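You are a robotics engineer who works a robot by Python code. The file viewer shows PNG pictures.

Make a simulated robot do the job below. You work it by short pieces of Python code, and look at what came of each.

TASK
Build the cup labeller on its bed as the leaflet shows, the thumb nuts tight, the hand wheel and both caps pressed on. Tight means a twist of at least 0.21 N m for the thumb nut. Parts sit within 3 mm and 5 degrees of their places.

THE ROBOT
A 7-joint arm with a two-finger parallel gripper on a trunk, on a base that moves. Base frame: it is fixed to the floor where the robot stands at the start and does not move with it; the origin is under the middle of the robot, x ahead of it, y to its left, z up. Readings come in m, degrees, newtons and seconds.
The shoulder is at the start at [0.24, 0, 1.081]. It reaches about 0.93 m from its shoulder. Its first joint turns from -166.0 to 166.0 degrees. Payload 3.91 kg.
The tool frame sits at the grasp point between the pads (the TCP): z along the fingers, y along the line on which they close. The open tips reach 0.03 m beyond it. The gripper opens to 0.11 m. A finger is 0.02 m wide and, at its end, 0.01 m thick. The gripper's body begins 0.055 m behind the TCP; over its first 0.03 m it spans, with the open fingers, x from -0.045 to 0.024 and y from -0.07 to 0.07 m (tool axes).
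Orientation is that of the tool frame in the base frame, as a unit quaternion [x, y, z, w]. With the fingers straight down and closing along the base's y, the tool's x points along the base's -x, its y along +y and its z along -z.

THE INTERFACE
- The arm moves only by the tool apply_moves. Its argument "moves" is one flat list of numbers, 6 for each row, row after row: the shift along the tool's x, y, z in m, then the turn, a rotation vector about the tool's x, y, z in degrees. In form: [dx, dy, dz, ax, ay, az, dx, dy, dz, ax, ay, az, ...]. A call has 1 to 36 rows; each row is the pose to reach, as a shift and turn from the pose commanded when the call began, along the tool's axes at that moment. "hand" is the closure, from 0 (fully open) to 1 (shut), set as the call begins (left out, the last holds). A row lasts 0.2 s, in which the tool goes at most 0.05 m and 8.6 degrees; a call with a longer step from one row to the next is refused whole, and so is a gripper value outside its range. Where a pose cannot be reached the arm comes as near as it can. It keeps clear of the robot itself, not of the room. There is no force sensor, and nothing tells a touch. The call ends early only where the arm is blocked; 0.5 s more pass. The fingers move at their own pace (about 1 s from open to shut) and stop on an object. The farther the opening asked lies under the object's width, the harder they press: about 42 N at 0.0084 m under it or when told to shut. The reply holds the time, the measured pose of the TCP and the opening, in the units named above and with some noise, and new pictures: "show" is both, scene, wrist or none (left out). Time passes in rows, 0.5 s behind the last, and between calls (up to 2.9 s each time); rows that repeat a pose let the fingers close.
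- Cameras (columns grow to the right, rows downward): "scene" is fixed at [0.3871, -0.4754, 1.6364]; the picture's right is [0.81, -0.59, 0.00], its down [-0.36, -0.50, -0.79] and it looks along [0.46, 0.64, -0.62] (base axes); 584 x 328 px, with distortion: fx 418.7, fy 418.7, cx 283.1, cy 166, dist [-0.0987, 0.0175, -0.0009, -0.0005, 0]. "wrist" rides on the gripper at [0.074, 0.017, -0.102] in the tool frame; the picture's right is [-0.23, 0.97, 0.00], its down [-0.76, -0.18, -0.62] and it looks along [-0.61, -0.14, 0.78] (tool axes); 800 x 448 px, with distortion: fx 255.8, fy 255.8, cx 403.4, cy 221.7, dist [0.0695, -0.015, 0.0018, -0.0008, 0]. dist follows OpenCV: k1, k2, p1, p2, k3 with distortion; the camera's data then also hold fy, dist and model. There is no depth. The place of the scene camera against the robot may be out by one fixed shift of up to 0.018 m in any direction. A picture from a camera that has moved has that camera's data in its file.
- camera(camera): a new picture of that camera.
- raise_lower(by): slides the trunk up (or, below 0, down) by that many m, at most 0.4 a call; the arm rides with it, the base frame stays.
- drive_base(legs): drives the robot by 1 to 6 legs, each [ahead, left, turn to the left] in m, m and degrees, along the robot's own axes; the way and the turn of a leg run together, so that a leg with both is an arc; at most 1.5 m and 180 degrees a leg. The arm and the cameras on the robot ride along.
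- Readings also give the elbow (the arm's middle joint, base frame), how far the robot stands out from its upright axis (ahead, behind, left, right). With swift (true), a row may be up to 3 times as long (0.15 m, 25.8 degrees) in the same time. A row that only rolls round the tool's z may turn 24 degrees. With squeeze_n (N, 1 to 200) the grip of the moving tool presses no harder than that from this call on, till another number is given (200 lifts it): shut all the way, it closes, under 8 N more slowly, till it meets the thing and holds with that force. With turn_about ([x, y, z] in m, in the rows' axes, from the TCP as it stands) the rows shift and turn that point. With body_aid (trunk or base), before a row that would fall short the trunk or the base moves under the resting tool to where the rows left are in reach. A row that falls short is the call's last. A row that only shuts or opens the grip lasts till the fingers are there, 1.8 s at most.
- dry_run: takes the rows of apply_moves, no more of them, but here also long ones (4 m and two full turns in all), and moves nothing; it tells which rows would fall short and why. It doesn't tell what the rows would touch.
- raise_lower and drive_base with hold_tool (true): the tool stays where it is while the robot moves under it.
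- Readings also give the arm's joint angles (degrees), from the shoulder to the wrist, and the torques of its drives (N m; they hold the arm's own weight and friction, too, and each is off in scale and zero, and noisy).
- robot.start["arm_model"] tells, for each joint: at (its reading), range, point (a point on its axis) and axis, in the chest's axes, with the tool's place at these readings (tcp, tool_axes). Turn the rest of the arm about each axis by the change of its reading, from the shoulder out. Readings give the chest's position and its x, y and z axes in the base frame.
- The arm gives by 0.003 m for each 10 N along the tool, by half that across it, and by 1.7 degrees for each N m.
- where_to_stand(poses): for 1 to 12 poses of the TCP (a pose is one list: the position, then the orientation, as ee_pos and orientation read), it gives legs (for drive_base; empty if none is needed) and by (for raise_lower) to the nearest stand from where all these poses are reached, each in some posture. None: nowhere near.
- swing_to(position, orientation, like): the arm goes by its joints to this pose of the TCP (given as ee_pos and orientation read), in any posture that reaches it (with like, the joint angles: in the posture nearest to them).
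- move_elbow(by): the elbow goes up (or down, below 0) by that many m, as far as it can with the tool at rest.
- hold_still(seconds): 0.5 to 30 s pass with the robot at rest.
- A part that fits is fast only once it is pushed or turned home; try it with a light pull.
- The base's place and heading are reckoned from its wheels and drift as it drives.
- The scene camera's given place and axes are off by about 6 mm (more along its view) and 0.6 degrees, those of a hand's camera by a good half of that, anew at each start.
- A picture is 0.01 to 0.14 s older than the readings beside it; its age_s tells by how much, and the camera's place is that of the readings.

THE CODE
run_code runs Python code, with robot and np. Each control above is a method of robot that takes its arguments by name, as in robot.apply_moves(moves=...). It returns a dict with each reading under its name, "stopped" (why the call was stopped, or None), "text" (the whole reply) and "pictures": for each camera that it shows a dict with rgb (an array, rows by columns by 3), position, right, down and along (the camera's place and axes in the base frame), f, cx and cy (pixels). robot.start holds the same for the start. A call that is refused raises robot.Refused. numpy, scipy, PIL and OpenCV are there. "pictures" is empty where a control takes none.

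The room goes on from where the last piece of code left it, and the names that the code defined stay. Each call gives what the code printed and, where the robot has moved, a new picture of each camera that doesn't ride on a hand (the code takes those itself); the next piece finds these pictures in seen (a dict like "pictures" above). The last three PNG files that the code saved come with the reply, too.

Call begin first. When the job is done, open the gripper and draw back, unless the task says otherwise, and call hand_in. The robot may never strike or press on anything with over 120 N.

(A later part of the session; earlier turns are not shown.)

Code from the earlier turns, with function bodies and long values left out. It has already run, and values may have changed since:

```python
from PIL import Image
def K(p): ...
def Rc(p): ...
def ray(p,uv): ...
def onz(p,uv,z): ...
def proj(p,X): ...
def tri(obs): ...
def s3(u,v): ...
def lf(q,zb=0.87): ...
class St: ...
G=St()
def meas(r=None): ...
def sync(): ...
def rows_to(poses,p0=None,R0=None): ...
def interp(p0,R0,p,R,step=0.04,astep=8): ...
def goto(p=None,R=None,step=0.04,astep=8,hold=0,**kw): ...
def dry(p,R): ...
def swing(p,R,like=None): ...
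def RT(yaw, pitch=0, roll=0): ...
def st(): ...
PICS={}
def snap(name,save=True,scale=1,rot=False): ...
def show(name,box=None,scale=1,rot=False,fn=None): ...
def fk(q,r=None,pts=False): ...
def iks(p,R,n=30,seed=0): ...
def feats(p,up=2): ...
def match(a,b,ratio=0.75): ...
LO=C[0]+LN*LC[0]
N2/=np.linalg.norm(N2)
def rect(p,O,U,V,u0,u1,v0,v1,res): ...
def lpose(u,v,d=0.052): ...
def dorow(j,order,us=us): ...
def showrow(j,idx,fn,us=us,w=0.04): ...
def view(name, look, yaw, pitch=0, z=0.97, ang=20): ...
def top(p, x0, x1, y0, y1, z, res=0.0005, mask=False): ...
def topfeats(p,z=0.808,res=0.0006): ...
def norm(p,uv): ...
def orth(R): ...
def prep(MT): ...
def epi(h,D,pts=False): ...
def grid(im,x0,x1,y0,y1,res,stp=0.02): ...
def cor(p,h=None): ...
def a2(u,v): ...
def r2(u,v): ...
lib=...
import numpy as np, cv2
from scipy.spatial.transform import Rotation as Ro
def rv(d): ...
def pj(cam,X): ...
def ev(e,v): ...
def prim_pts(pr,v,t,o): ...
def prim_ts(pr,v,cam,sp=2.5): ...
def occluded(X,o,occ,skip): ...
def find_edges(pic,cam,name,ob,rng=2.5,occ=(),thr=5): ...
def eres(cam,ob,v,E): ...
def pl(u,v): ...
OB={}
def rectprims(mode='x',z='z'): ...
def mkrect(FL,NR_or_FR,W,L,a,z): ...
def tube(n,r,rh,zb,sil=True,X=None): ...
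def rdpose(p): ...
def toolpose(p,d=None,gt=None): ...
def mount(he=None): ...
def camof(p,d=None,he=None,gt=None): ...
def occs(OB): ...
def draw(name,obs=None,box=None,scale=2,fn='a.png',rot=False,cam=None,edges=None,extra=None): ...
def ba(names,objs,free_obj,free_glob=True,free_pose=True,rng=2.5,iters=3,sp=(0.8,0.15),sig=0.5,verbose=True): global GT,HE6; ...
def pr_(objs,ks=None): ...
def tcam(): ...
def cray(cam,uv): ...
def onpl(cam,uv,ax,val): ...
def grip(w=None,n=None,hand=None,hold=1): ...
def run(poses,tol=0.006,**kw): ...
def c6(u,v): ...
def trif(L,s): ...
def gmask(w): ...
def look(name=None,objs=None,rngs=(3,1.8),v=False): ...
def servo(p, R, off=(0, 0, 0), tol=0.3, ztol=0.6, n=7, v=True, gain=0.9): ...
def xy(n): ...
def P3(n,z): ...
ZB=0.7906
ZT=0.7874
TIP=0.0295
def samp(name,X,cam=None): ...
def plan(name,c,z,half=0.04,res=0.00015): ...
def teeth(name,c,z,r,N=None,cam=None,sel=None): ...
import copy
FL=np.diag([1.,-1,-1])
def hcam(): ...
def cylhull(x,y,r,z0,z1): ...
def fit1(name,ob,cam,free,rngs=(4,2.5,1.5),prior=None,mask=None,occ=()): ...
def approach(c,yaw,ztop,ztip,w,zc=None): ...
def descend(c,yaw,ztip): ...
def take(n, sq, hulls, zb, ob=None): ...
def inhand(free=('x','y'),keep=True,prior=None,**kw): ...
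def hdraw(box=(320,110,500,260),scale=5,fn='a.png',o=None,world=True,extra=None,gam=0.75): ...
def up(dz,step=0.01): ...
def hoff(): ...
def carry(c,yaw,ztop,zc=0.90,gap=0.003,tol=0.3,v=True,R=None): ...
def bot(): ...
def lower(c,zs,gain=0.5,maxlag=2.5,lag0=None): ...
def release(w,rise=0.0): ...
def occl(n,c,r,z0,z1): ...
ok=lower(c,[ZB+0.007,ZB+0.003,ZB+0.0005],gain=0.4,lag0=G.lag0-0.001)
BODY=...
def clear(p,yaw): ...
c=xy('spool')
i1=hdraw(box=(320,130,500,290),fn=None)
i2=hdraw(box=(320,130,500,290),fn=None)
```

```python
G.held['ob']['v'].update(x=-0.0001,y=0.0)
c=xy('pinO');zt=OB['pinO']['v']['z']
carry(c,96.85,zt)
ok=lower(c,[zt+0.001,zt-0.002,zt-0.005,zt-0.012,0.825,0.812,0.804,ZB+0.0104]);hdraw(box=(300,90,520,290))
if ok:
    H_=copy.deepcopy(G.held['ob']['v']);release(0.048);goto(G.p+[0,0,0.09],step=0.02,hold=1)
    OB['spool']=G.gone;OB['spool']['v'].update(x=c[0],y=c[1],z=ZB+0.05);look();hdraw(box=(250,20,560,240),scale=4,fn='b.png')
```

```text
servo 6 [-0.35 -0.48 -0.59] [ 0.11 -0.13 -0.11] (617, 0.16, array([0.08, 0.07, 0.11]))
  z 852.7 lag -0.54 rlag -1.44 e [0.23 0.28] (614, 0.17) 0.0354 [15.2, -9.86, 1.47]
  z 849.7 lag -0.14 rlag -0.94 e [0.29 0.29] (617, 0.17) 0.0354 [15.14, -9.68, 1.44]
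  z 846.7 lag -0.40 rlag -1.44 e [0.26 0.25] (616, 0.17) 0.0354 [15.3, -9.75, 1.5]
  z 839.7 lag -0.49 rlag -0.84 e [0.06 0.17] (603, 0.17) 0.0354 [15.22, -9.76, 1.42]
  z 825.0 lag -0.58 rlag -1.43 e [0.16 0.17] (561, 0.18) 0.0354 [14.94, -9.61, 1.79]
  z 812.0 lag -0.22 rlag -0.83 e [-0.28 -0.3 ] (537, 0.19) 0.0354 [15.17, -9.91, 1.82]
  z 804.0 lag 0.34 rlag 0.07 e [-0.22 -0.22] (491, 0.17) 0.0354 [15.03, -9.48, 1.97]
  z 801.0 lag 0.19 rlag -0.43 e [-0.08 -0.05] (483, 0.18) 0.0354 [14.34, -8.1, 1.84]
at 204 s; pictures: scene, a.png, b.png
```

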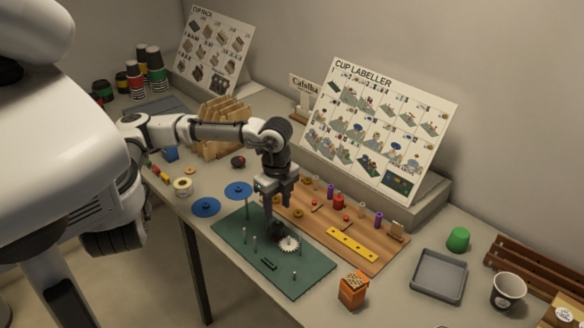

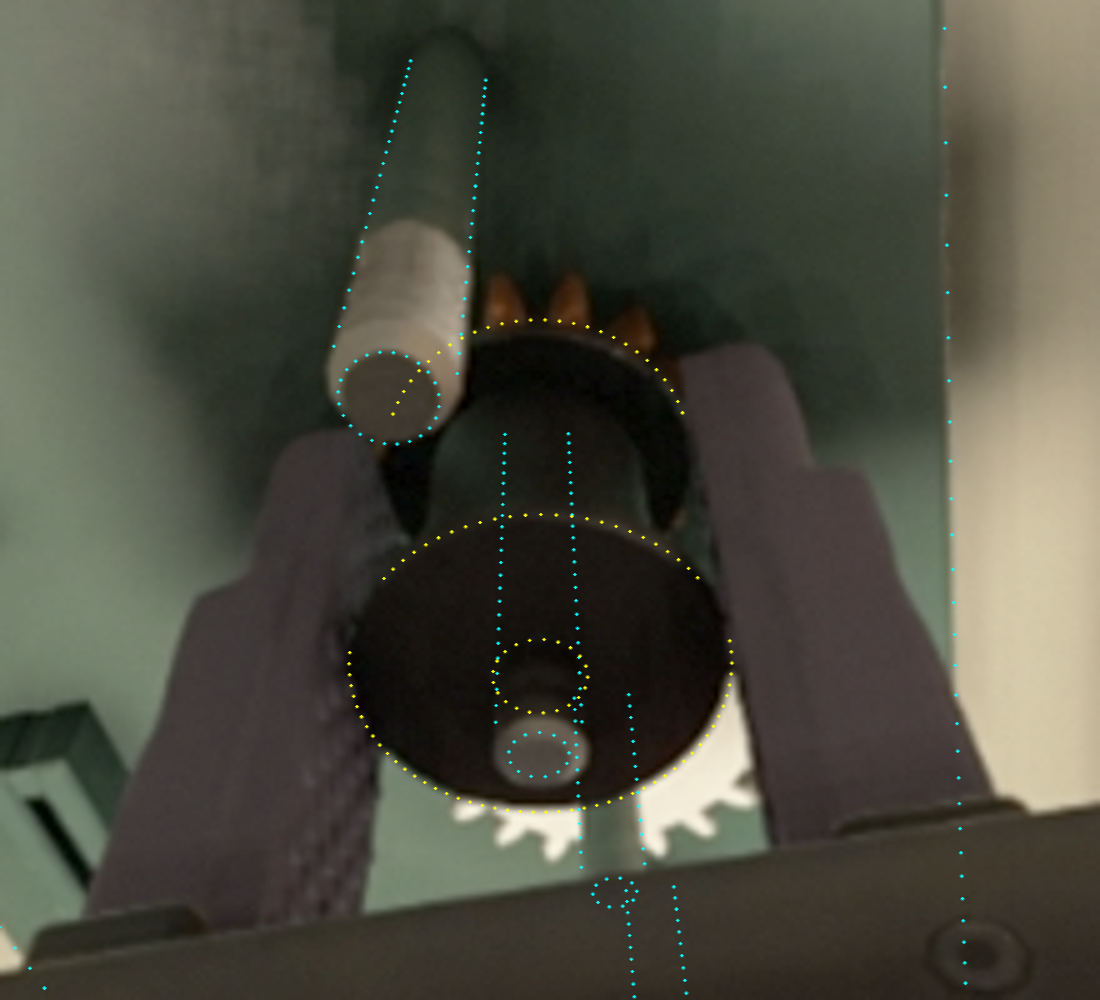

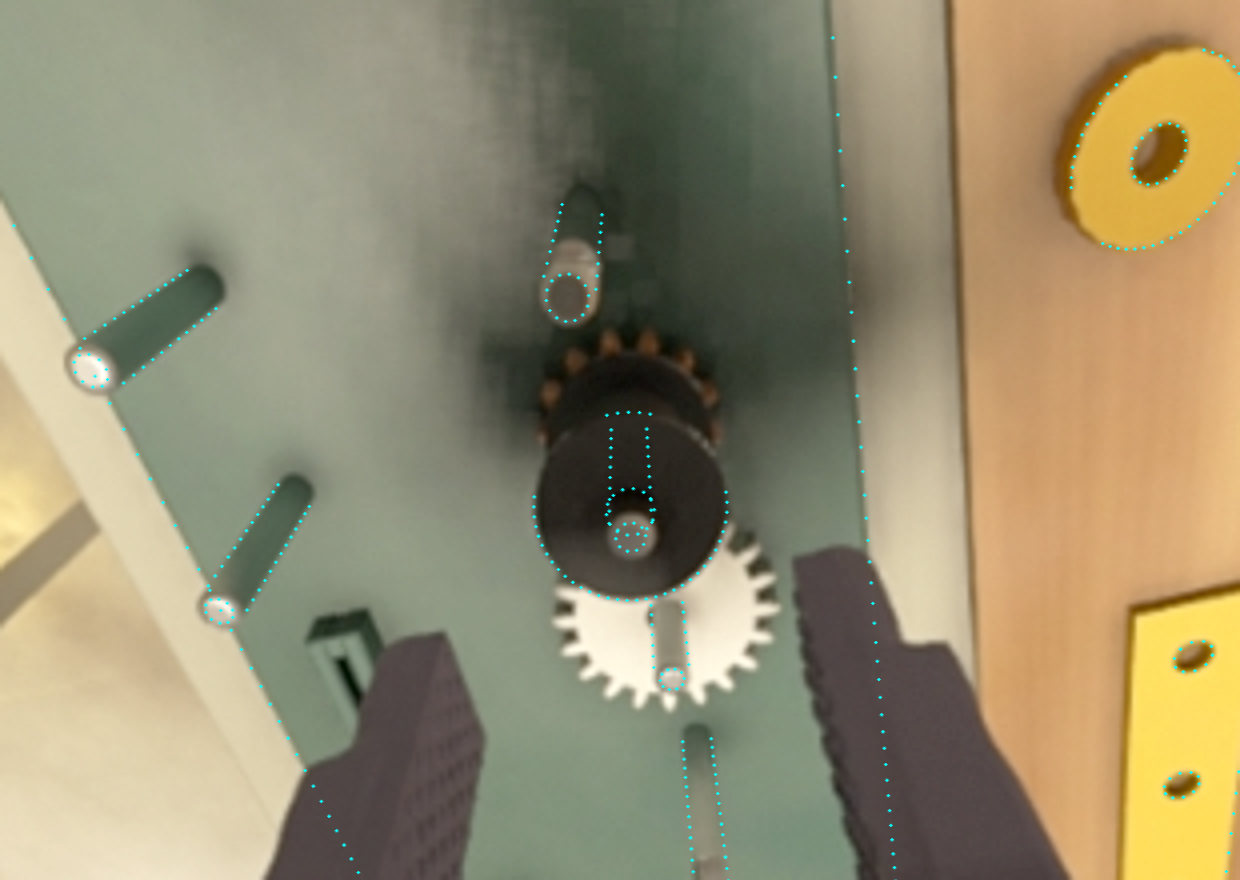

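```python
def tri2(L):
    A=np.zeros((3,3));b=np.zeros(3);rs=[]
    for n,uv in L:
        o,d=cray(camof(PICS[n]),uv);M=np.eye(3)-np.outer(d,d);A+=M;b+=M@o;rs.append((o,M))
    X=np.linalg.solve(A,b);print((X*1000).round(1),[round(float(np.linalg.norm(M@(X-o)))*1000,2) for o,M in rs]);return X
peg1=tri2([('S0',a2(675,19)),('S23',r2(266,711))]);peg2=tri2([('S0',a2(283,136)),('S19',r2(1214,471)),('S11',r2(383,509))])
ra=tri2([('S0',a2(600,168)),('S11',r2(632,529))]);rb=tri2([('S0',a2(645,267)),('S11',r2(641,617))])
rc=tri2([('S0',a2(836,96)),('S11',r2(824,491))]);rd=tri2([('S0',a2(856,216)),('S11',r2(842,569))])
FIX=[('peg1',*peg1[:2],0.004,peg1[2]),('peg2',*peg2[:2],0.004,peg2[2])]+[('rib',*(a+(b-a)*t)[:2],0.004,max(a[2],b[2])) for a,b in((ra,rb),(rc,rd)) for t in np.linspace(0.03,0.97,15)]
def fclear(c,yaw,ztip,w,skip=(),extra=()):
    H=RT(yaw,0)@FL;best=(99,None)
    L=FIX+[(n,q[0],q[1],q[2],q[4]) for n,q in occs(OB)]+list(extra)
    for n,x,y,r,z in L:
        if n in skip or z<ztip-0.001: continue
        q=abs(H.T@[x-c[0],y-c[1],0]);th=0.010 if z<ztip+0.023 else 0.0155
        d=np.hypot(max(q[0]-0.0102,0),max(w/2-q[1],q[1]-w/2-th,0))-r
        if d<best[0]: best=(d,n)
    return round(float(best[0])*1000,1),best[1]
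for y in(180,188,195,205,215): print(y,[(fclear(xy('drum'),y,z,0.040,('drum',)),clear(P3('drum',z+TIP),y)) for z in(0.80,0.806,0.812)])
```

```text
[1060.   167.5  800.1] [0.33, 0.33]
[1032.9  340.   801. ] [0.99, 0.34, 0.89]
[1013.4  214.9  797.7] [0.15, 0.15]
[967.4 209.  794.2] [0.02, 0.02]
[1030.9  106.4  793.2] [0.44, 0.44]
[983.9 100.4 796.2] [0.85, 0.85]
180 [((-0.5, 'pu1'), 20), ((-0.5, 'pu1'), 23), ((-0.5, 'pu1'), 26)]
188 [((-1.5, 'pu1'), 24), ((-1.5, 'pu1'), 27), ((-1.5, 'pu1'), 30)]
195 [((-1.0, 'peg1'), 17), ((0.1, 'pu1'), 20), ((0.1, 'pu1'), 23)]
205 [((-3.0, 'peg1'), 9), ((5.3, 'pu1'), 12), ((5.3, 'pu1'), 15)]
215 [((-4.0, 'peg1'), 2), ((11.3, 'pu1'), 5), ((11.3, 'pu1'), 8)]
at 204 s; pictures: none, as the robot has not moved
```

```python
c=xy('drum')
approach(c,207,0.842,None,0.040);descend(c,207,0.806);st()
take('drum',20,[(0.0162,ZT,0.8273),(0.004,0.8273,0.851)],ZT)
G.held['ob']['v']['zb']=G.held['zb'];G.held['ob']['prims']=[('circ','r','z','x'),('circ','rt','zs','all'),('circ','r','zb','near')]
inhand(keep=False);i1=hdraw(box=(320,100,500,290),fn=None)
up(0.06);look();
inhand();inhand(('x','y','tx','ty'),keep=False,prior=dict(tx=30,ty=30));i2=hdraw(box=(320,100,500,290),fn=None)
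Image.fromarray(np.hstack([i1,i2])).save('a.png')
```

```text
servo 1 [-0.11 -0.24  0.47] [-0.2  -0.27  0.08] (494, 0.17, array([0.09, 0.09, 0.06]))
 servo 6 [ 0.29 -0.2  -0.38] [0.07 0.13 0.1 ] (492, 0.21, array([0.05, 0.06, 0.05]))
t 214.3 pos [1.0441 0.1814 0.8366] err [-1.2941  0.7891 -0.3571] aerr [0.1  0.12 0.15] w 0.04 
 q [-35.7, 76.7, 85.6, 75.4, -76.0, -90.6, -58.8] tq [1.13, 22.0, -10.08, 2.16, -0.01, -0.25, 0.06] elbow [0.7203, 0.3414, 1.0472]
closed w 0.0311 tool moved [-0.03 -0.04  0.08] expected in hand [-0.16  0.29 -8.57]
 inhand x=-0.40 y=0.20 (76, 0.38, array([0.1 , 0.13]))
 inhand x=-0.23 y=0.28 (73, 0.3, array([0.11, 0.14]))
 inhand x=-0.30 y=0.33 tx=-8.49 ty=-2.22 (74, 0.39, array([0.12, 0.14, 5.87, 6.33]))
at 218 s; pictures: scene, a.png
```

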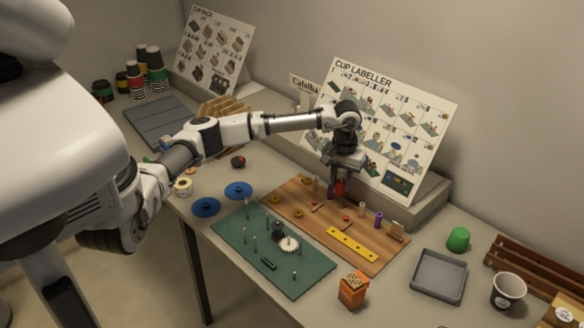

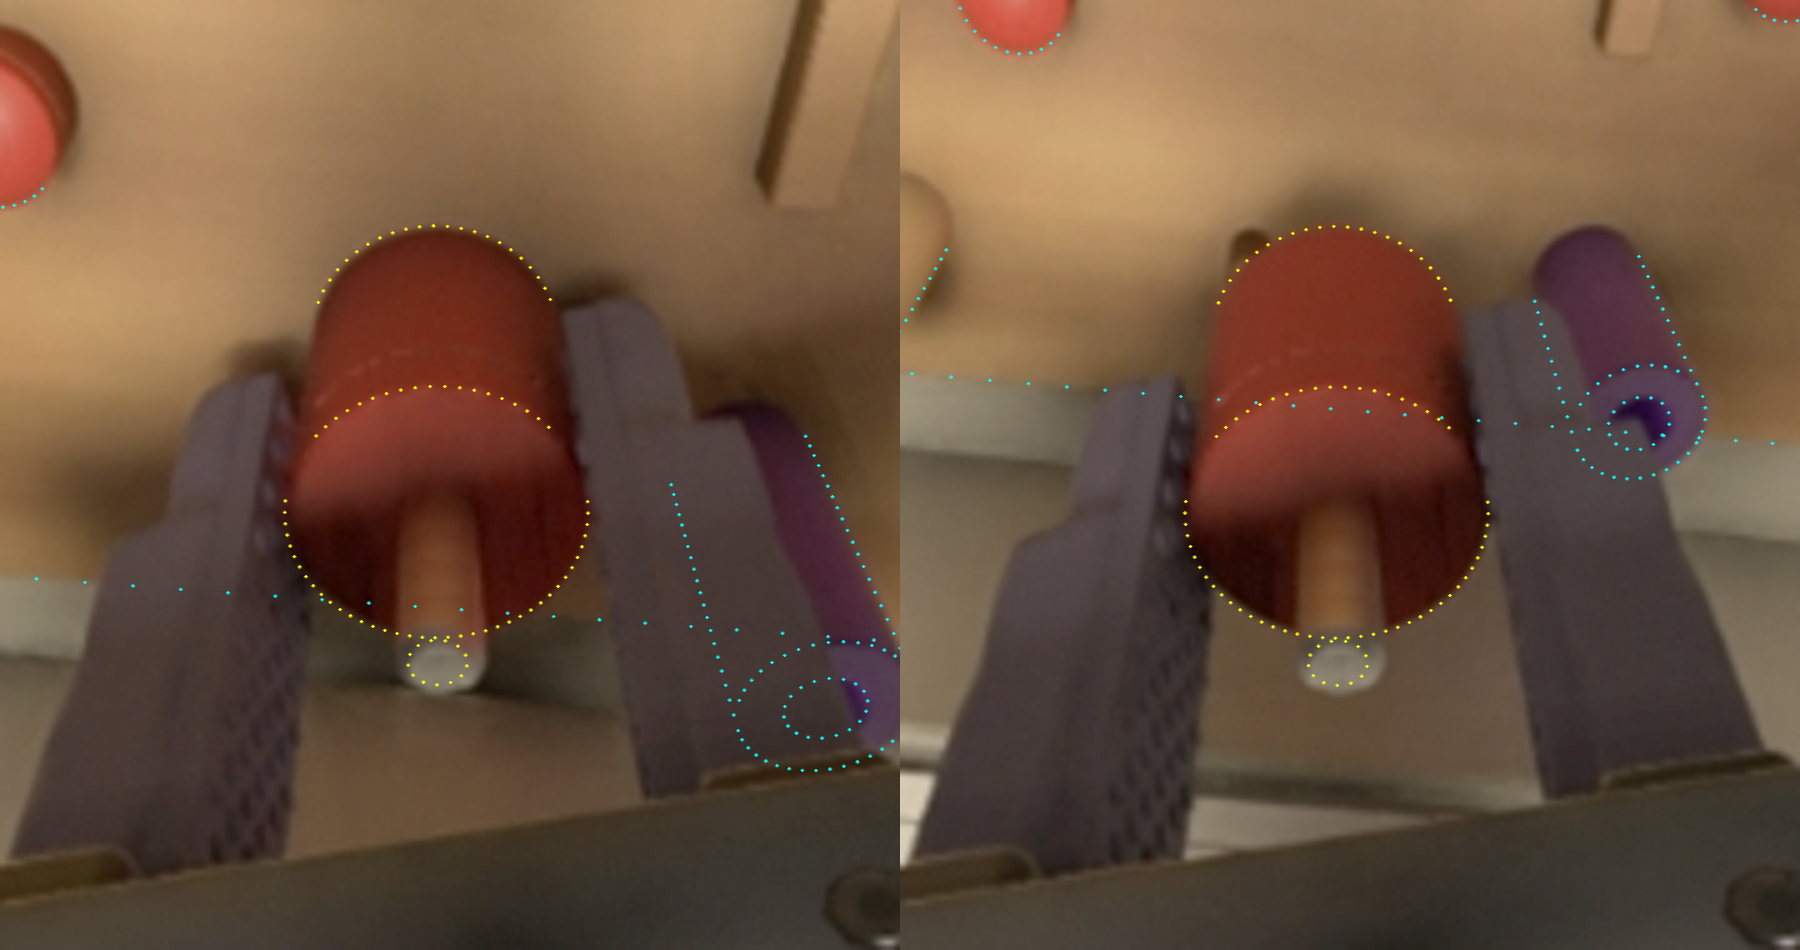

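```python
G.held['ob']['v'].update(x=-0.0002,y=0.0001)
c=xy('pinW');zt=OB['pinW']['v']['z']
carry(c,96.85,zt);inhand(keep=False)
ok=lower(c,[zt+0.001,zt-0.002,zt-0.005,zt-0.012,0.810,0.804,ZB+0.0104]);hdraw(box=(300,90,520,290))
if ok:
    release(0.044);goto(G.p+[0,0,0.07],step=0.02,hold=1)
    OB['drum']=G.gone;v=OB['drum']['v'];dz=ZB+0.01-ZT;v.update(x=c[0],y=c[1],z=v['z']+dz,zs=v['zs']+dz);OB['drum']['prims']=[('circ','r','z','x'),('circ','rt','zs','all')]
    OB['pinW']['prims']=[];look();hdraw(box=(250,20,560,240),scale=4,fn='b.png')
```

```text
servo 1 [-0.16  0.17 -0.57] [-0.1   0.28  0.3 ] (509, 0.13, array([0.07, 0.06, 0.09]))
 inhand x=-0.58 y=0.35 (71, 0.51, array([0.11, 0.14]))
  z 831.7 lag -0.42 rlag -0.65 e [-0.02  0.15] (496, 0.15) 0.0311 [15.46, -10.14, 1.21]
  z 828.7 lag -0.68 rlag -1.55 e [-0.15  0.06] (494, 0.15) 0.0311 [15.63, -9.92, 1.2]
  z 825.7 lag -0.93 rlag -1.65 e [-0.27 -0.05] (496, 0.15) 0.0311 [15.41, -9.93, 1.25]
  z 818.7 lag -1.87 rlag -3.05 e [ 0.38 -0.26] (479, 0.13) 0.0311 [15.69, -10.03, 1.67]
  z 810.0 lag -1.04 rlag 0.45 e [ 0.09 -0.27] (451, 0.14) 0.0311 [15.3, -9.89, 1.5]
  z 804.0 lag -0.47 rlag -0.45 e [-0.25 -0.6 ] (437, 0.15) 0.0311 [15.7, -9.56, 1.39]
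  z 801.0 lag 0.49 rlag -0.35 e [-0.1  -0.58] (435, 0.15) 0.0311 [14.27, -7.82, 1.01]
at 230 s; pictures: scene, a.png, b.png
```

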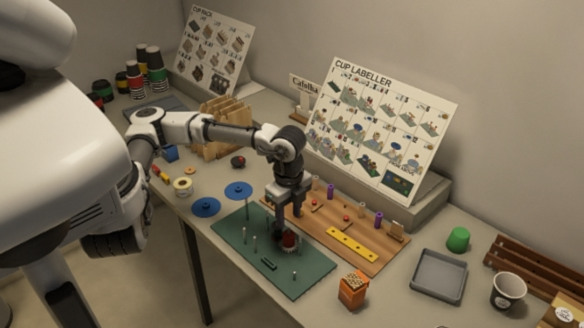

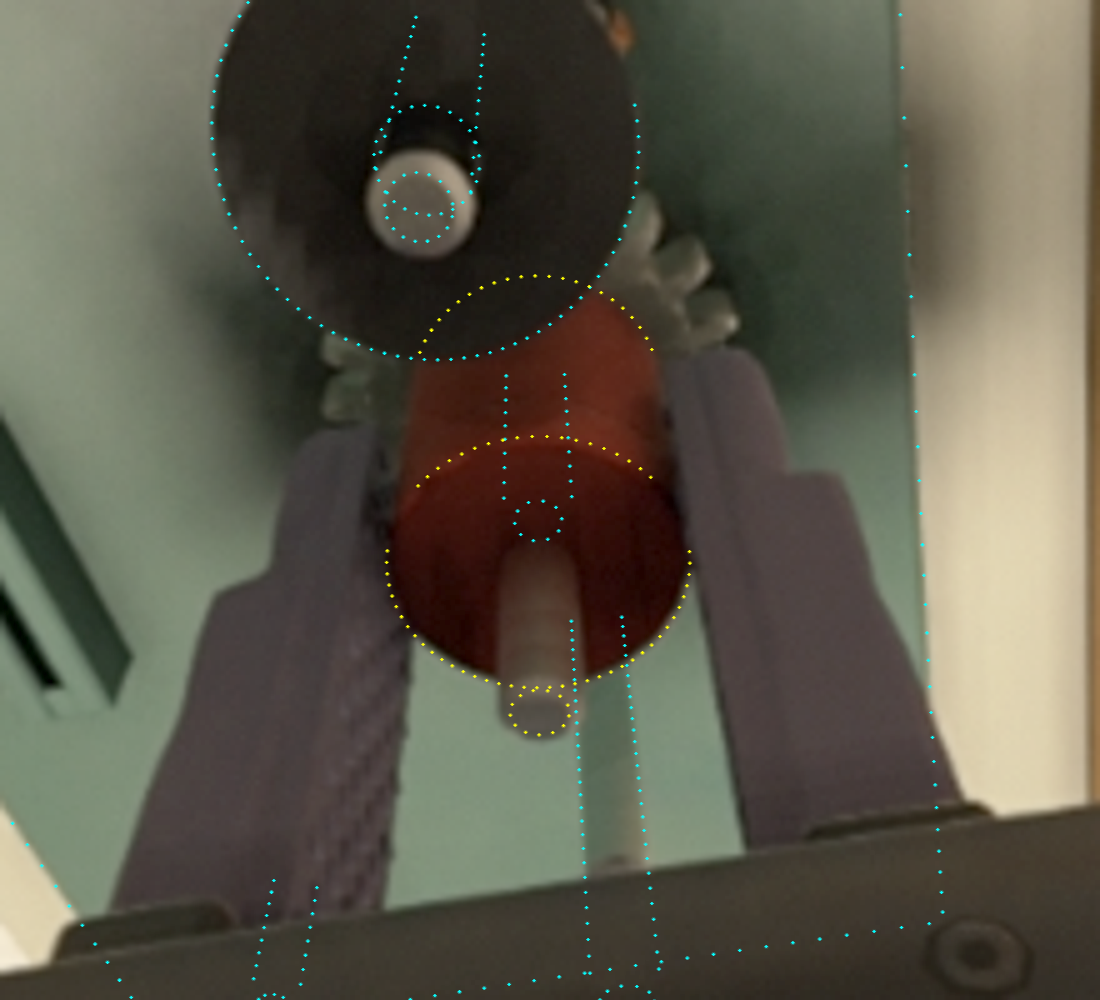

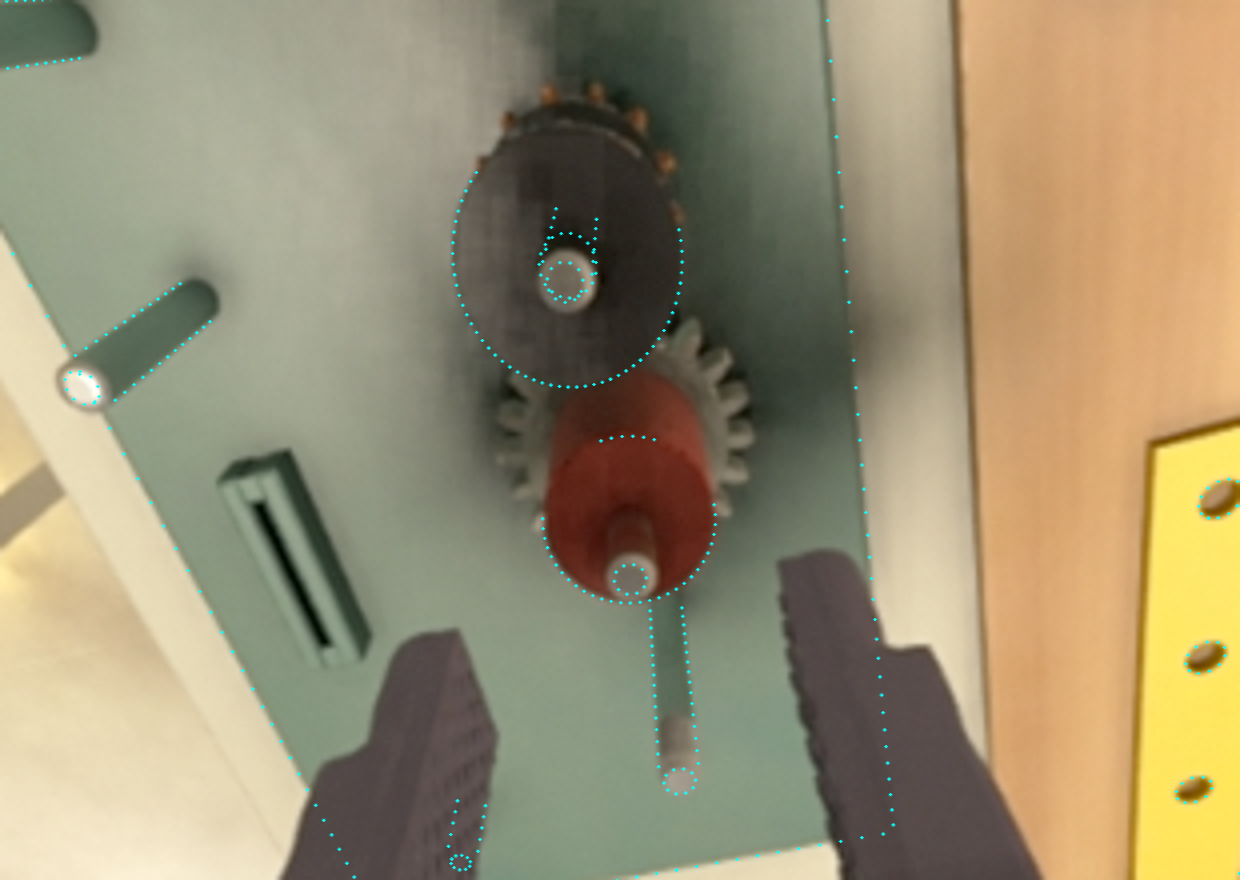

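```python
def pinprims(n,zb):
    OB[n]['prims']=[('circ','rt','z','all')]+[('sil','r',zb,'r',lambda v:v['z']-0.003,s) for s in(1,-1)]
pinprims('pinO',ZB+0.052)
def picktube(n,w=0.030,yaw=188.8,ztip=0.812,sq=20):
    c=xy(n);v=OB[n]['v'];print('clear',fclear(c,yaw,ztip,w,(n,)),clear(P3(n,ztip+TIP),yaw))
    approach(c,yaw,v['z'],None,w);descend(c,yaw,ztip)
    take(n,sq,[(v['r'],ZT,v['z'])],ZT)
    h=G.held['ob'];h['v']['zb']=G.held['zb'];h['prims']=[('circ','r','z','x'),('circ','rh','z','all'),('circ','r','zb','near')]+[('sil','r',lambda v:v['zb']+0.001,'r',lambda v:v['z']-0.002,s) for s in(1,-1)]
    inhand(keep=False);i1=hdraw(box=(350,120,470,280),scale=6,fn=None)
    up(0.06);look();inhand();inhand(('x','y','tx','ty'),keep=False,prior=dict(tx=30,ty=30));i2=hdraw(box=(350,120,470,280),scale=6,fn=None)
    Image.fromarray(np.hstack([i1,i2])).save('a.png')
picktube('sl1')
```

```text
clear (18.2, 'pu1') 22
 servo 1 [-0.04 -0.14 -0.1 ] [-0.18  0.01  0.04] (526, 0.21, array([0.11, 0.07, 0.12]))
 servo 3 [ 0.03 -0.14 -0.16] [-0.21 -0.02  0.  ] (557, 0.27, array([0.08, 0.05, 0.09]))
closed w 0.0156 tool moved [ 0.07 -0.11 -0.13] expected in hand [-0.01  0.16 -3.13]
 inhand x=-0.16 y=0.15 (44, 0.26, array([0.12, 0.18]))
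 inhand x=-0.14 y=0.26 (44, 0.3, array([0.12, 0.16]))
 inhand x=-0.19 y=-0.03 tx=-1.68 ty=-8.45 (45, 0.21, array([0.14, 0.2 , 5.32, 6.11]))
at 243 s; pictures: scene, a.png
```

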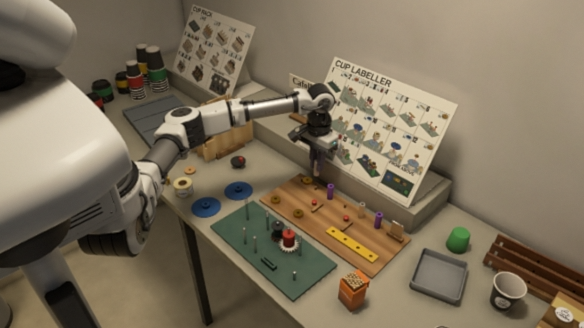

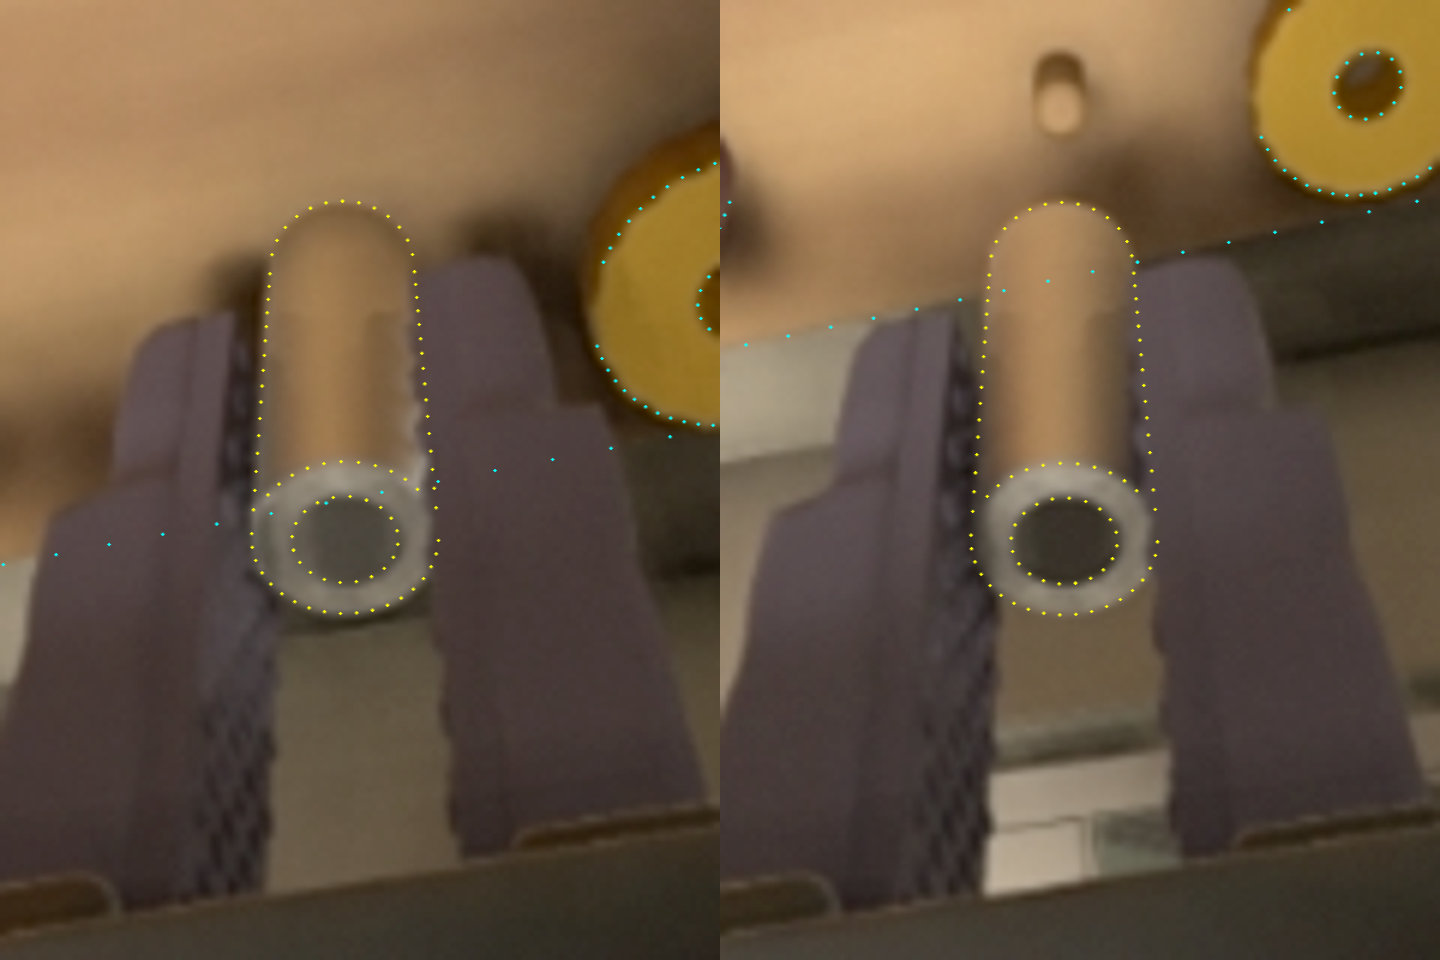

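```python
def placetube(pin,newname,yaw=96.85,w=0.032,h=0.051):
    c=xy(pin);zt=OB[pin]['v']['z']
    carry(c,yaw,zt);inhand(keep=False)
    zs=[zt+0.001,zt-0.002,zt-0.005,zt-0.012]+list(np.arange(zt-0.024,ZB+0.008,-0.012))+[ZB+0.004,ZB+0.0005]
    ok=lower(c,zs);hdraw(box=(300,90,520,290))
    if ok:
        release(w);goto(G.p+[0,0,0.075],step=0.02,hold=1)
        OB[newname]=G.gone;v=G.gone['v'];v.update(x=c[0],y=c[1],z=ZB+h);G.gone['prims']=[('circ','r','z','x')]+[('sil','r',ZB+0.002,'r',lambda v:v['z']-0.001,s) for s in(1,-1)]
        pinprims(pin,ZB+h+0.002);look();hdraw(box=(250,20,560,240),scale=4,fn='b.png')
    return ok
G.held['ob']['v'].update(x=-0.00015,y=0.0002)
placetube('studL','sl1')
```

```text
servo 6 [ 0.11 -0.29 -0.97] [ 0.02 -0.06 -0.24] (504, 0.13, array([0.12, 0.11, 0.13]))
 inhand x=-0.20 y=0.19 (43, 0.37, array([0.14, 0.18]))
  z 865.9 lag 0.48 rlag -0.80 e [ 0.14 -0.25] (508, 0.14) 0.0156 [15.42, -9.71, 0.78]
  z 862.9 lag 0.19 rlag -2.00 e [ 0.13 -0.39] (520, 0.14) 0.0156 [15.6, -9.99, 0.8]
  z 859.9 lag 0.10 rlag -1.30 e [ 0.21 -0.36] (524, 0.13) 0.0156 [15.63, -9.98, 0.9]
  z 852.9 lag 0.40 rlag -1.10 e [ 0.35 -0.28] (524, 0.14) 0.0156 [16.1, -9.58, 0.38]
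  z 840.9 lag 0.20 rlag -2.00 e [-0.48  0.23] (516, 0.17) 0.0156 [15.31, -10.09, 1.12]
  z 828.9 lag 0.16 rlag -1.70 e [-0.23  0.73] (490, 0.16) 0.0156 [15.18, -9.67, 0.75]
  z 816.9 lag 0.28 rlag -0.60 e [0.64 0.05] (486, 0.16) 0.0156 [15.35, -9.05, 1.33]
  z 804.9 lag 0.25 rlag -1.30 e [0.56 0.02] (485, 0.19) 0.0156 [15.53, -9.85, 1.22]
  z 794.6 lag 0.48 rlag -1.04 e [ 0.11 -0.22] (502, 0.22) 0.0156 [15.53, -9.78, 1.56]
  z 791.1 lag 0.69 rlag -0.74 e [ 0.21 -0.22] (494, 0.19) 0.0156 [15.51, -9.97, 1.73]
at 262 s; pictures: scene, a.png, b.png
```

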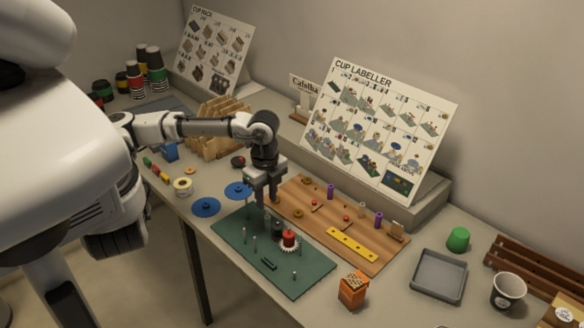

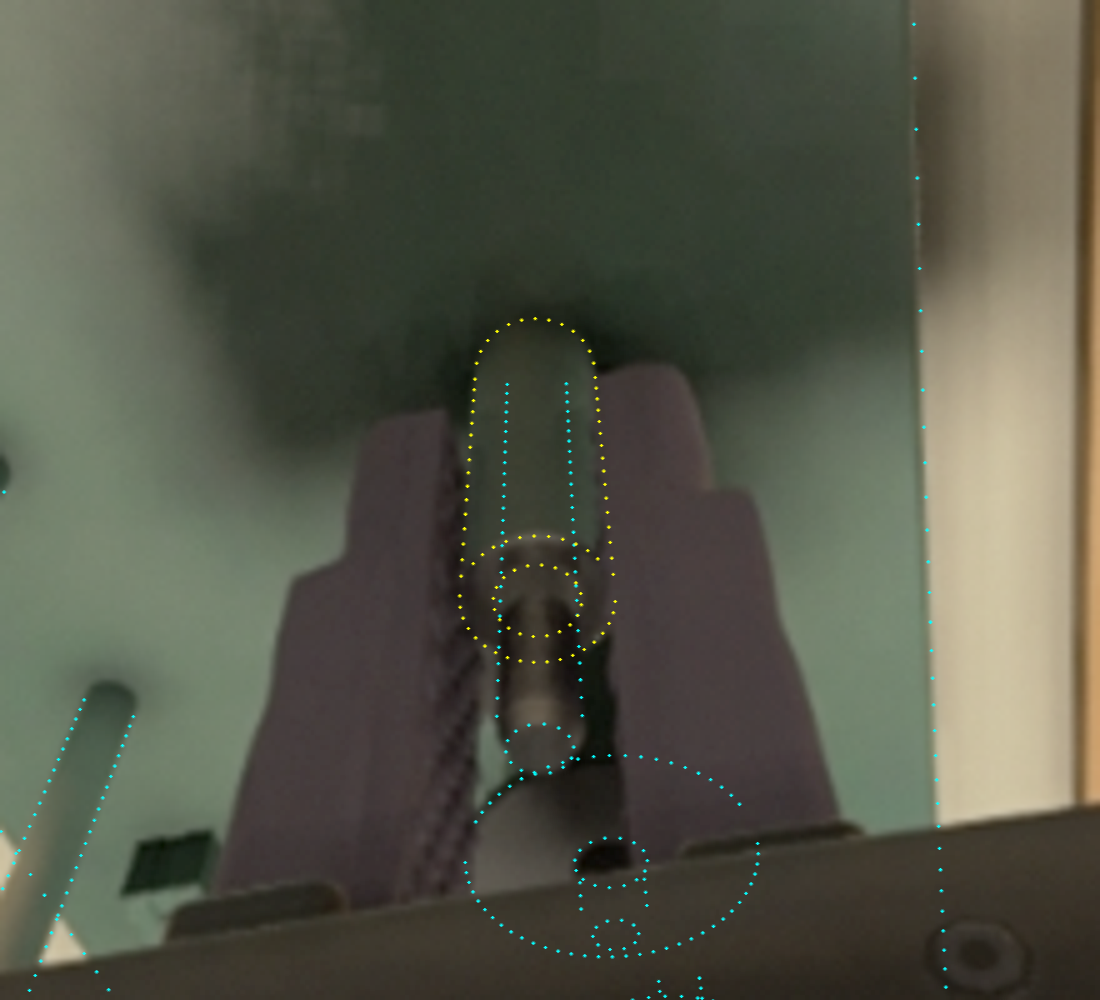

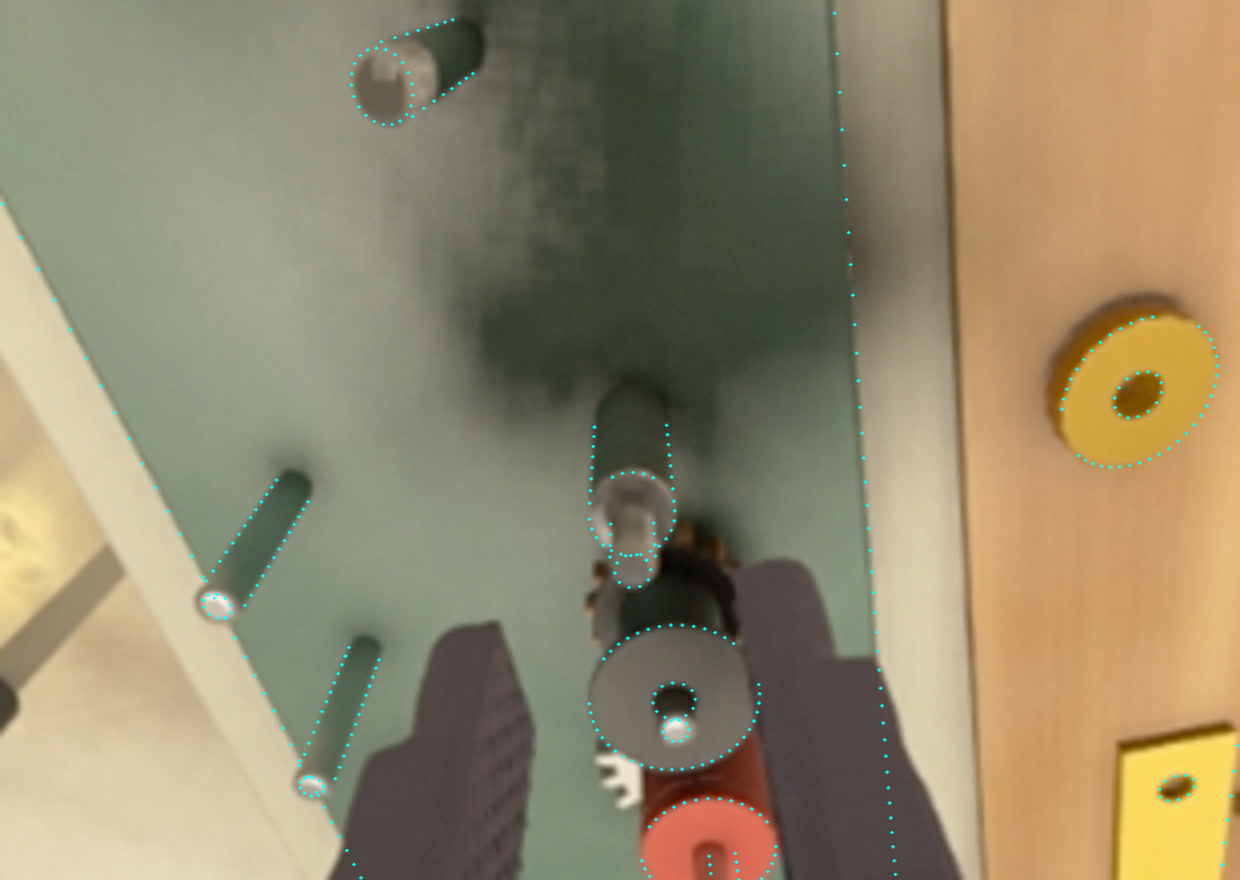

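```python
picktube('sl2',ztip=0.814)
v=G.held['ob']['v'];assert abs(v['x'])<0.001 and abs(v['y'])<0.0006 and 0.014<G.r['width']<0.017
v['y']*=0.6
placetube('studR','sl2')
Image.open('a.png').resize((660,600)).save('a.png');Image.open('b.png').resize((930,660)).save('b.png')
```

```text
clear (18.3, 'pu2') 16
 servo 1 [-0.42 -0.03 -0.93] [ 0.02 -0.22  0.11] (445, 0.17, array([0.09, 0.08, 0.07]))
 servo 5 [-0.1   0.25  0.25] [ 0.05 -0.21  0.11] (439, 0.2, array([0.05, 0.06, 0.05]))
closed w 0.0153 tool moved [ 0.06 -0.11  0.17] expected in hand [ 0.05 -0.26 -4.75]
 inhand x=0.13 y=0.26 (44, 0.2, array([0.12, 0.17]))
 inhand x=0.06 y=0.24 (45, 0.18, array([0.11, 0.15]))
 inhand x=-0.02 y=0.06 tx=-2.66 ty=-5.49 (45, 0.15, array([0.14, 0.21, 5.27, 6.18]))
 servo 2 [-0.11 -0.08 -0.19] [0.27 0.11 0.2 ] (473, 0.14, array([0.11, 0.1 , 0.13]))
 inhand x=0.01 y=0.23 (44, 0.35, array([0.15, 0.18]))
  z 865.9 lag -0.45 rlag -1.84 e [0.32 0.76] (478, 0.13) 0.0153 [15.79, -9.91, 0.66]
  z 862.9 lag -0.01 rlag -0.54 e [0.28 0.66] (483, 0.12) 0.0153 [15.42, -9.79, 0.92]
  z 859.9 lag -0.71 rlag -1.84 e [0.02 0.42] (482, 0.14) 0.0153 [15.57, -9.87, 0.87]
  z 852.9 lag -0.40 rlag -0.24 e [-0.66 -0.18] (460, 0.14) 0.0153 [15.79, -10.09, 0.82]
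  z 840.9 lag -0.84 rlag -0.84 e [ 0.05 -0.46] (477, 0.14) 0.0153 [15.66, -9.7, 1.07]
  z 828.9 lag -0.88 rlag -1.74 e [-0.38  0.12] (460, 0.14) 0.0153 [15.85, -9.86, 1.14]
  z 816.9 lag -0.77 rlag -1.64 e [-0.02 -0.35] (427, 0.15) 0.0153 [15.27, -9.57, 1.18]
  z 804.9 lag -0.65 rlag -0.24 e [ 0.12 -0.21] (418, 0.16) 0.0153 [15.34, -9.7, 1.58]
  z 794.6 lag -0.63 rlag -1.54 e [-0.04 -0.13] (402, 0.15) 0.0153 [15.39, -10.05, 1.56]
  z 791.1 lag 0.55 rlag 1.46 e [ 0.07 -0.12] (393, 0.14) 0.0153 [14.76, -8.64, 1.56]
at 292 s; pictures: scene, a.png, b.png
```

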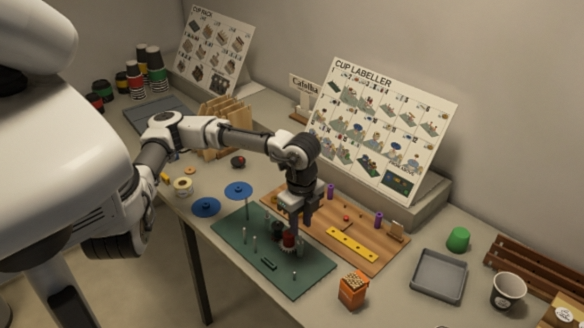

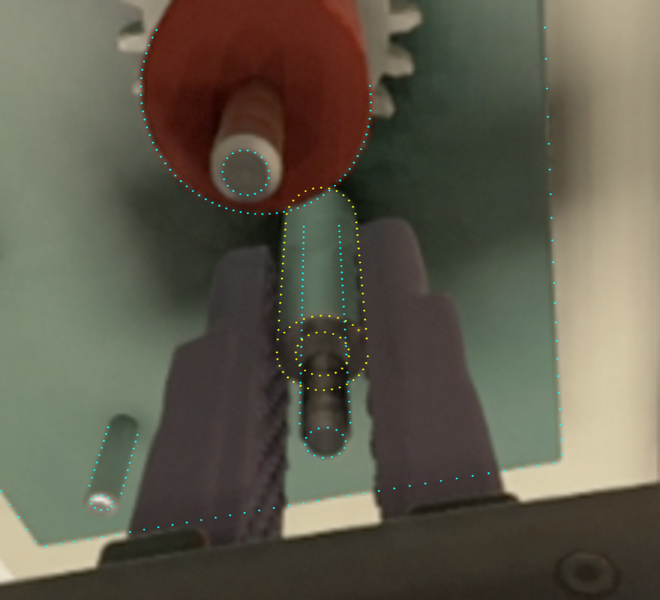

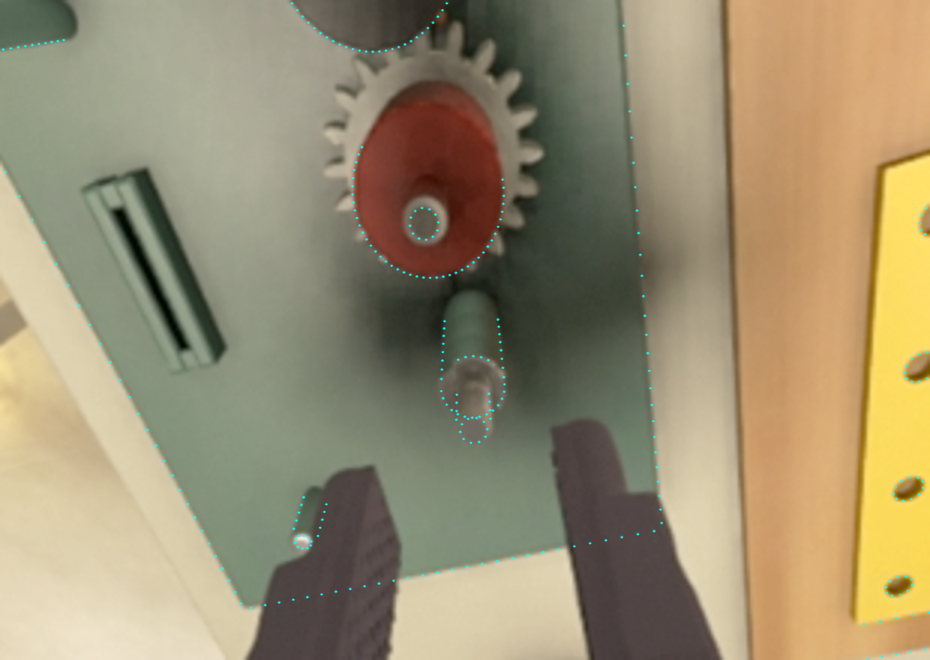

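```python
lib2=lib.replace("X=np.stack([r*np.cos(t),r*np.sin(t),np.full(len(t),z)],1)","X=np.stack([r*np.cos(t),r*np.sin(t),np.full(len(t),z)],1)\n        if len(pr)>4: X=X+ev(pr[4],v)*np.array([-np.sin(v['a']),np.cos(v['a']),0])")
exec(lib2)
hs=np.array([xy(n) for n in('h1','h2','h3','h4')]);cb=hs.mean(0);ab=np.arctan2(*( (hs[3]-hs[0])*[1,-1]));print(cb,np.degrees(ab),(hs-cb)@[-np.sin(ab),np.cos(ab)],np.degrees(OB['bar']['v']['a']),xy('bar'))
for n in('h1','h2','h3','h4'): del OB[n]
OB['bar']['v'].update(x=cb[0],y=cb[1],a=ab,rh=0.0045,z=0.7938,W=0.028,L=0.158);OB['bar']['prims']=rectprims('far')+[('circ','rh','z','all',o) for o in(-.0635,-.0215,.0215,.0635)]
yb=90+np.degrees(ab)
approach(cb,yb,0.80,None,0.044);descend(cb,yb,ZT+0.001)
take('bar',25,[],ZT)
def boxhull(v,hx,hy,z0,z1):
    c,s=np.cos(v['a']),np.sin(v['a']);return np.array([[v['x']+c*a-s*b,v['y']+s*a+c*b,z] for a in(-hx,hx) for b in(-hy,hy) for z in(z0,z1)])@FL
v=G.held['ob']['v'];G.held['hull']=[boxhull(v,0.0155,0.081,G.held['zb'],v['z'])]
inhand(('x','y','a'),keep=False);up(0.02);look();inhand(('x','y','a'));inhand(('x','y','a','z','tx','ty'),keep=False,prior=dict(tx=30,ty=30,a=30));hdraw(box=(280,0,540,280),scale=3)
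```

```text
[0.9736 0.048 ] 9.0760860876864 [ 0.0635  0.0215 -0.0215 -0.0636] 9.062954005667434 [0.9736 0.048 ]
 servo 1 [ 0.22 -0.35  0.11] [ 0.22  0.16 -0.22] (497, 0.24, array([0.06, 0.04, 0.06]))
 servo 6 [-0.26 -0.44 -0.13] [ 0.13  0.01 -0.16] (446, 0.19, array([0.05, 0.03, 0.05]))
closed w 0.0271 tool moved [-0.6  -0.04  0.02] expected in hand [ -0.34   0.33 -24.23]
 inhand x=-0.33 y=0.14 a=-1573.56 (118, 0.13, array([0.06, 0.07, 1.41]))
 inhand x=-0.31 y=0.12 a=-1574.45 (118, 0.2, array([0.06, 0.08, 1.56]))
 inhand x=-0.29 y=0.07 a=-1574.13 z=-24.18 tx=1.32 ty=-14.02 (117, 0.2, array([ 0.07,  0.1 ,  2.  ,  0.28,  6.82, 23.46]))
at 303 s; pictures: scene, a.png
```

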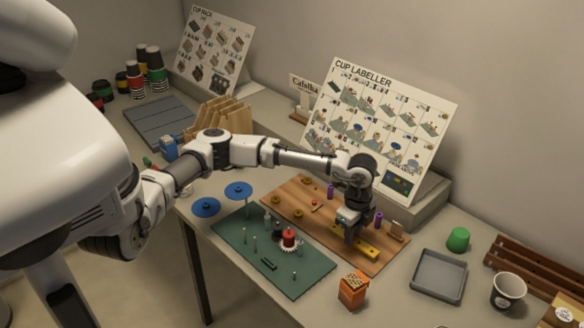

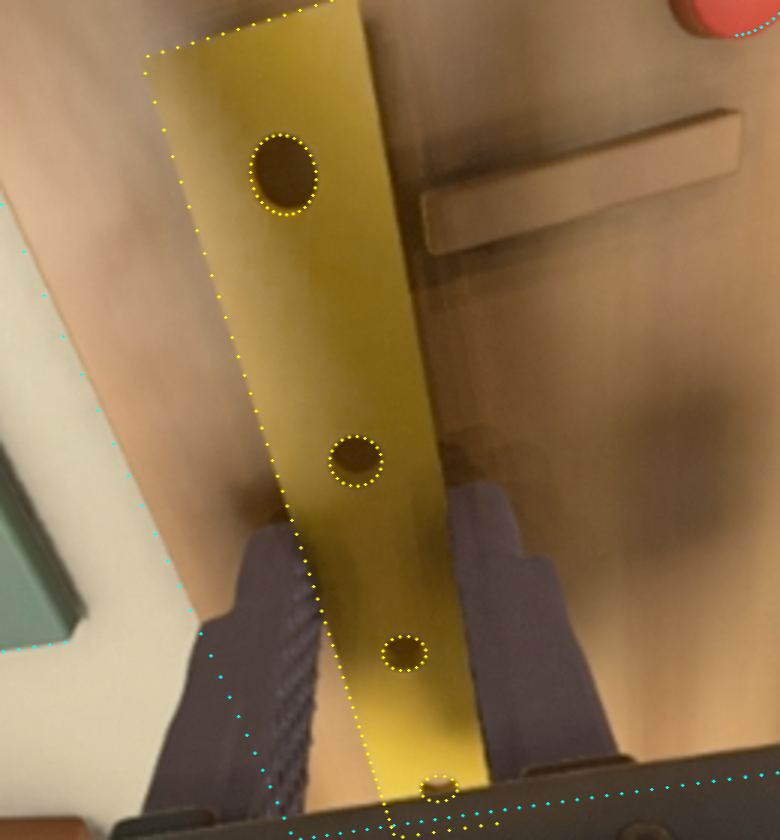

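```python
def servo(p,R,off=(0,0,0),tol=0.3,ztol=0.6,n=8,v=True,gain=0.75,atol=0.5):
    p=np.array(p,float);off=np.array(off,float)
    for i in range(n):
        a,Ra=look();e=(p-(a+Ra@off))*1000;er=Ro.from_matrix(R@Ra.T).as_rotvec();ea=np.degrees(np.linalg.norm(er))
        ok=np.hypot(*e[:2])<tol and abs(e[2])<ztol and ea<atol
        if v and(ok or i==n-1 or v>1): print(' servo',i,e.round(2),np.degrees(er).round(2),PICS[G.last]['q'])
        if ok or i==n-1: return e
        if np.linalg.norm(e)>8: raise RuntimeError(f'servo error large {e}')
        Rn=G.R if ea<0.6*atol else Ro.from_rotvec(er*0.7).as_matrix()@G.R
        goto(G.p+(gain if i else 0.95)*e/1000+(G.R-Rn)@off,Rn,hold=1)
sL,sR=xy('studL'),xy('studR');cb=(sL+sR)/2;aS=np.degrees(np.arctan2(sR[0]-sL[0],sL[1]-sR[1]));yb=aS-np.degrees(G.held['ob']['v']['a']);print(yb)
zt=OB['studL']['v']['z']
carry(cb,yb,zt,tol=0.6);servo(np.r_[cb,zt+0.003],RT(yb,0),hoff(),atol=0.22,ztol=1,n=12);inhand(('x','y','a','z','tx'),keep=False,prior=dict(tx=30,ty=30,a=30));hdraw(box=(280,0,540,280),scale=3)
```

```text
97.07020363005118
 servo 3 [-0.38 -0.03 -0.06] [-0.05  0.13 -0.06] (334, 0.15, array([0.11, 0.09, 0.12]))
 servo 11 [0.41 0.03 0.55] [ 0.01 -0.08 -0.15] (338, 0.13, array([0.11, 0.09, 0.12]))
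Traceback (most recent call last):
  File "code47", line 14, in <module>
    carry(cb,yb,zt,tol=0.6);servo(np.r_[cb,zt+0.003],RT(yb,0),hoff(),atol=0.22,ztol=1,n=12);inhand(('x','y','a','z','tx'),keep=False,prior=dict(tx=30,ty=30,a=30));hdraw(box=(280,0,540,280),scale=3)
                                                                                            ~~~~~~^^^^^^^^^^^^^^^^^^^^^^^^^^^^^^^^^^^^^^^^^^^^^^^^^^^^^^^^^^^^^^^^
  File "code30", line 42, in inhand
    q=fit1(G.last,o,hcam(),free,prior=prior,**kw);print(' inhand',' '.join(f"{k}={o['v'][k]*1000:.2f}" for k in free),q);return o
  File "code30", line 10, in fit1
    e=find_edges(q,cam,'_',ob,rng,occ)
KeyError: 'ty'
at 315 s; pictures: scene
```

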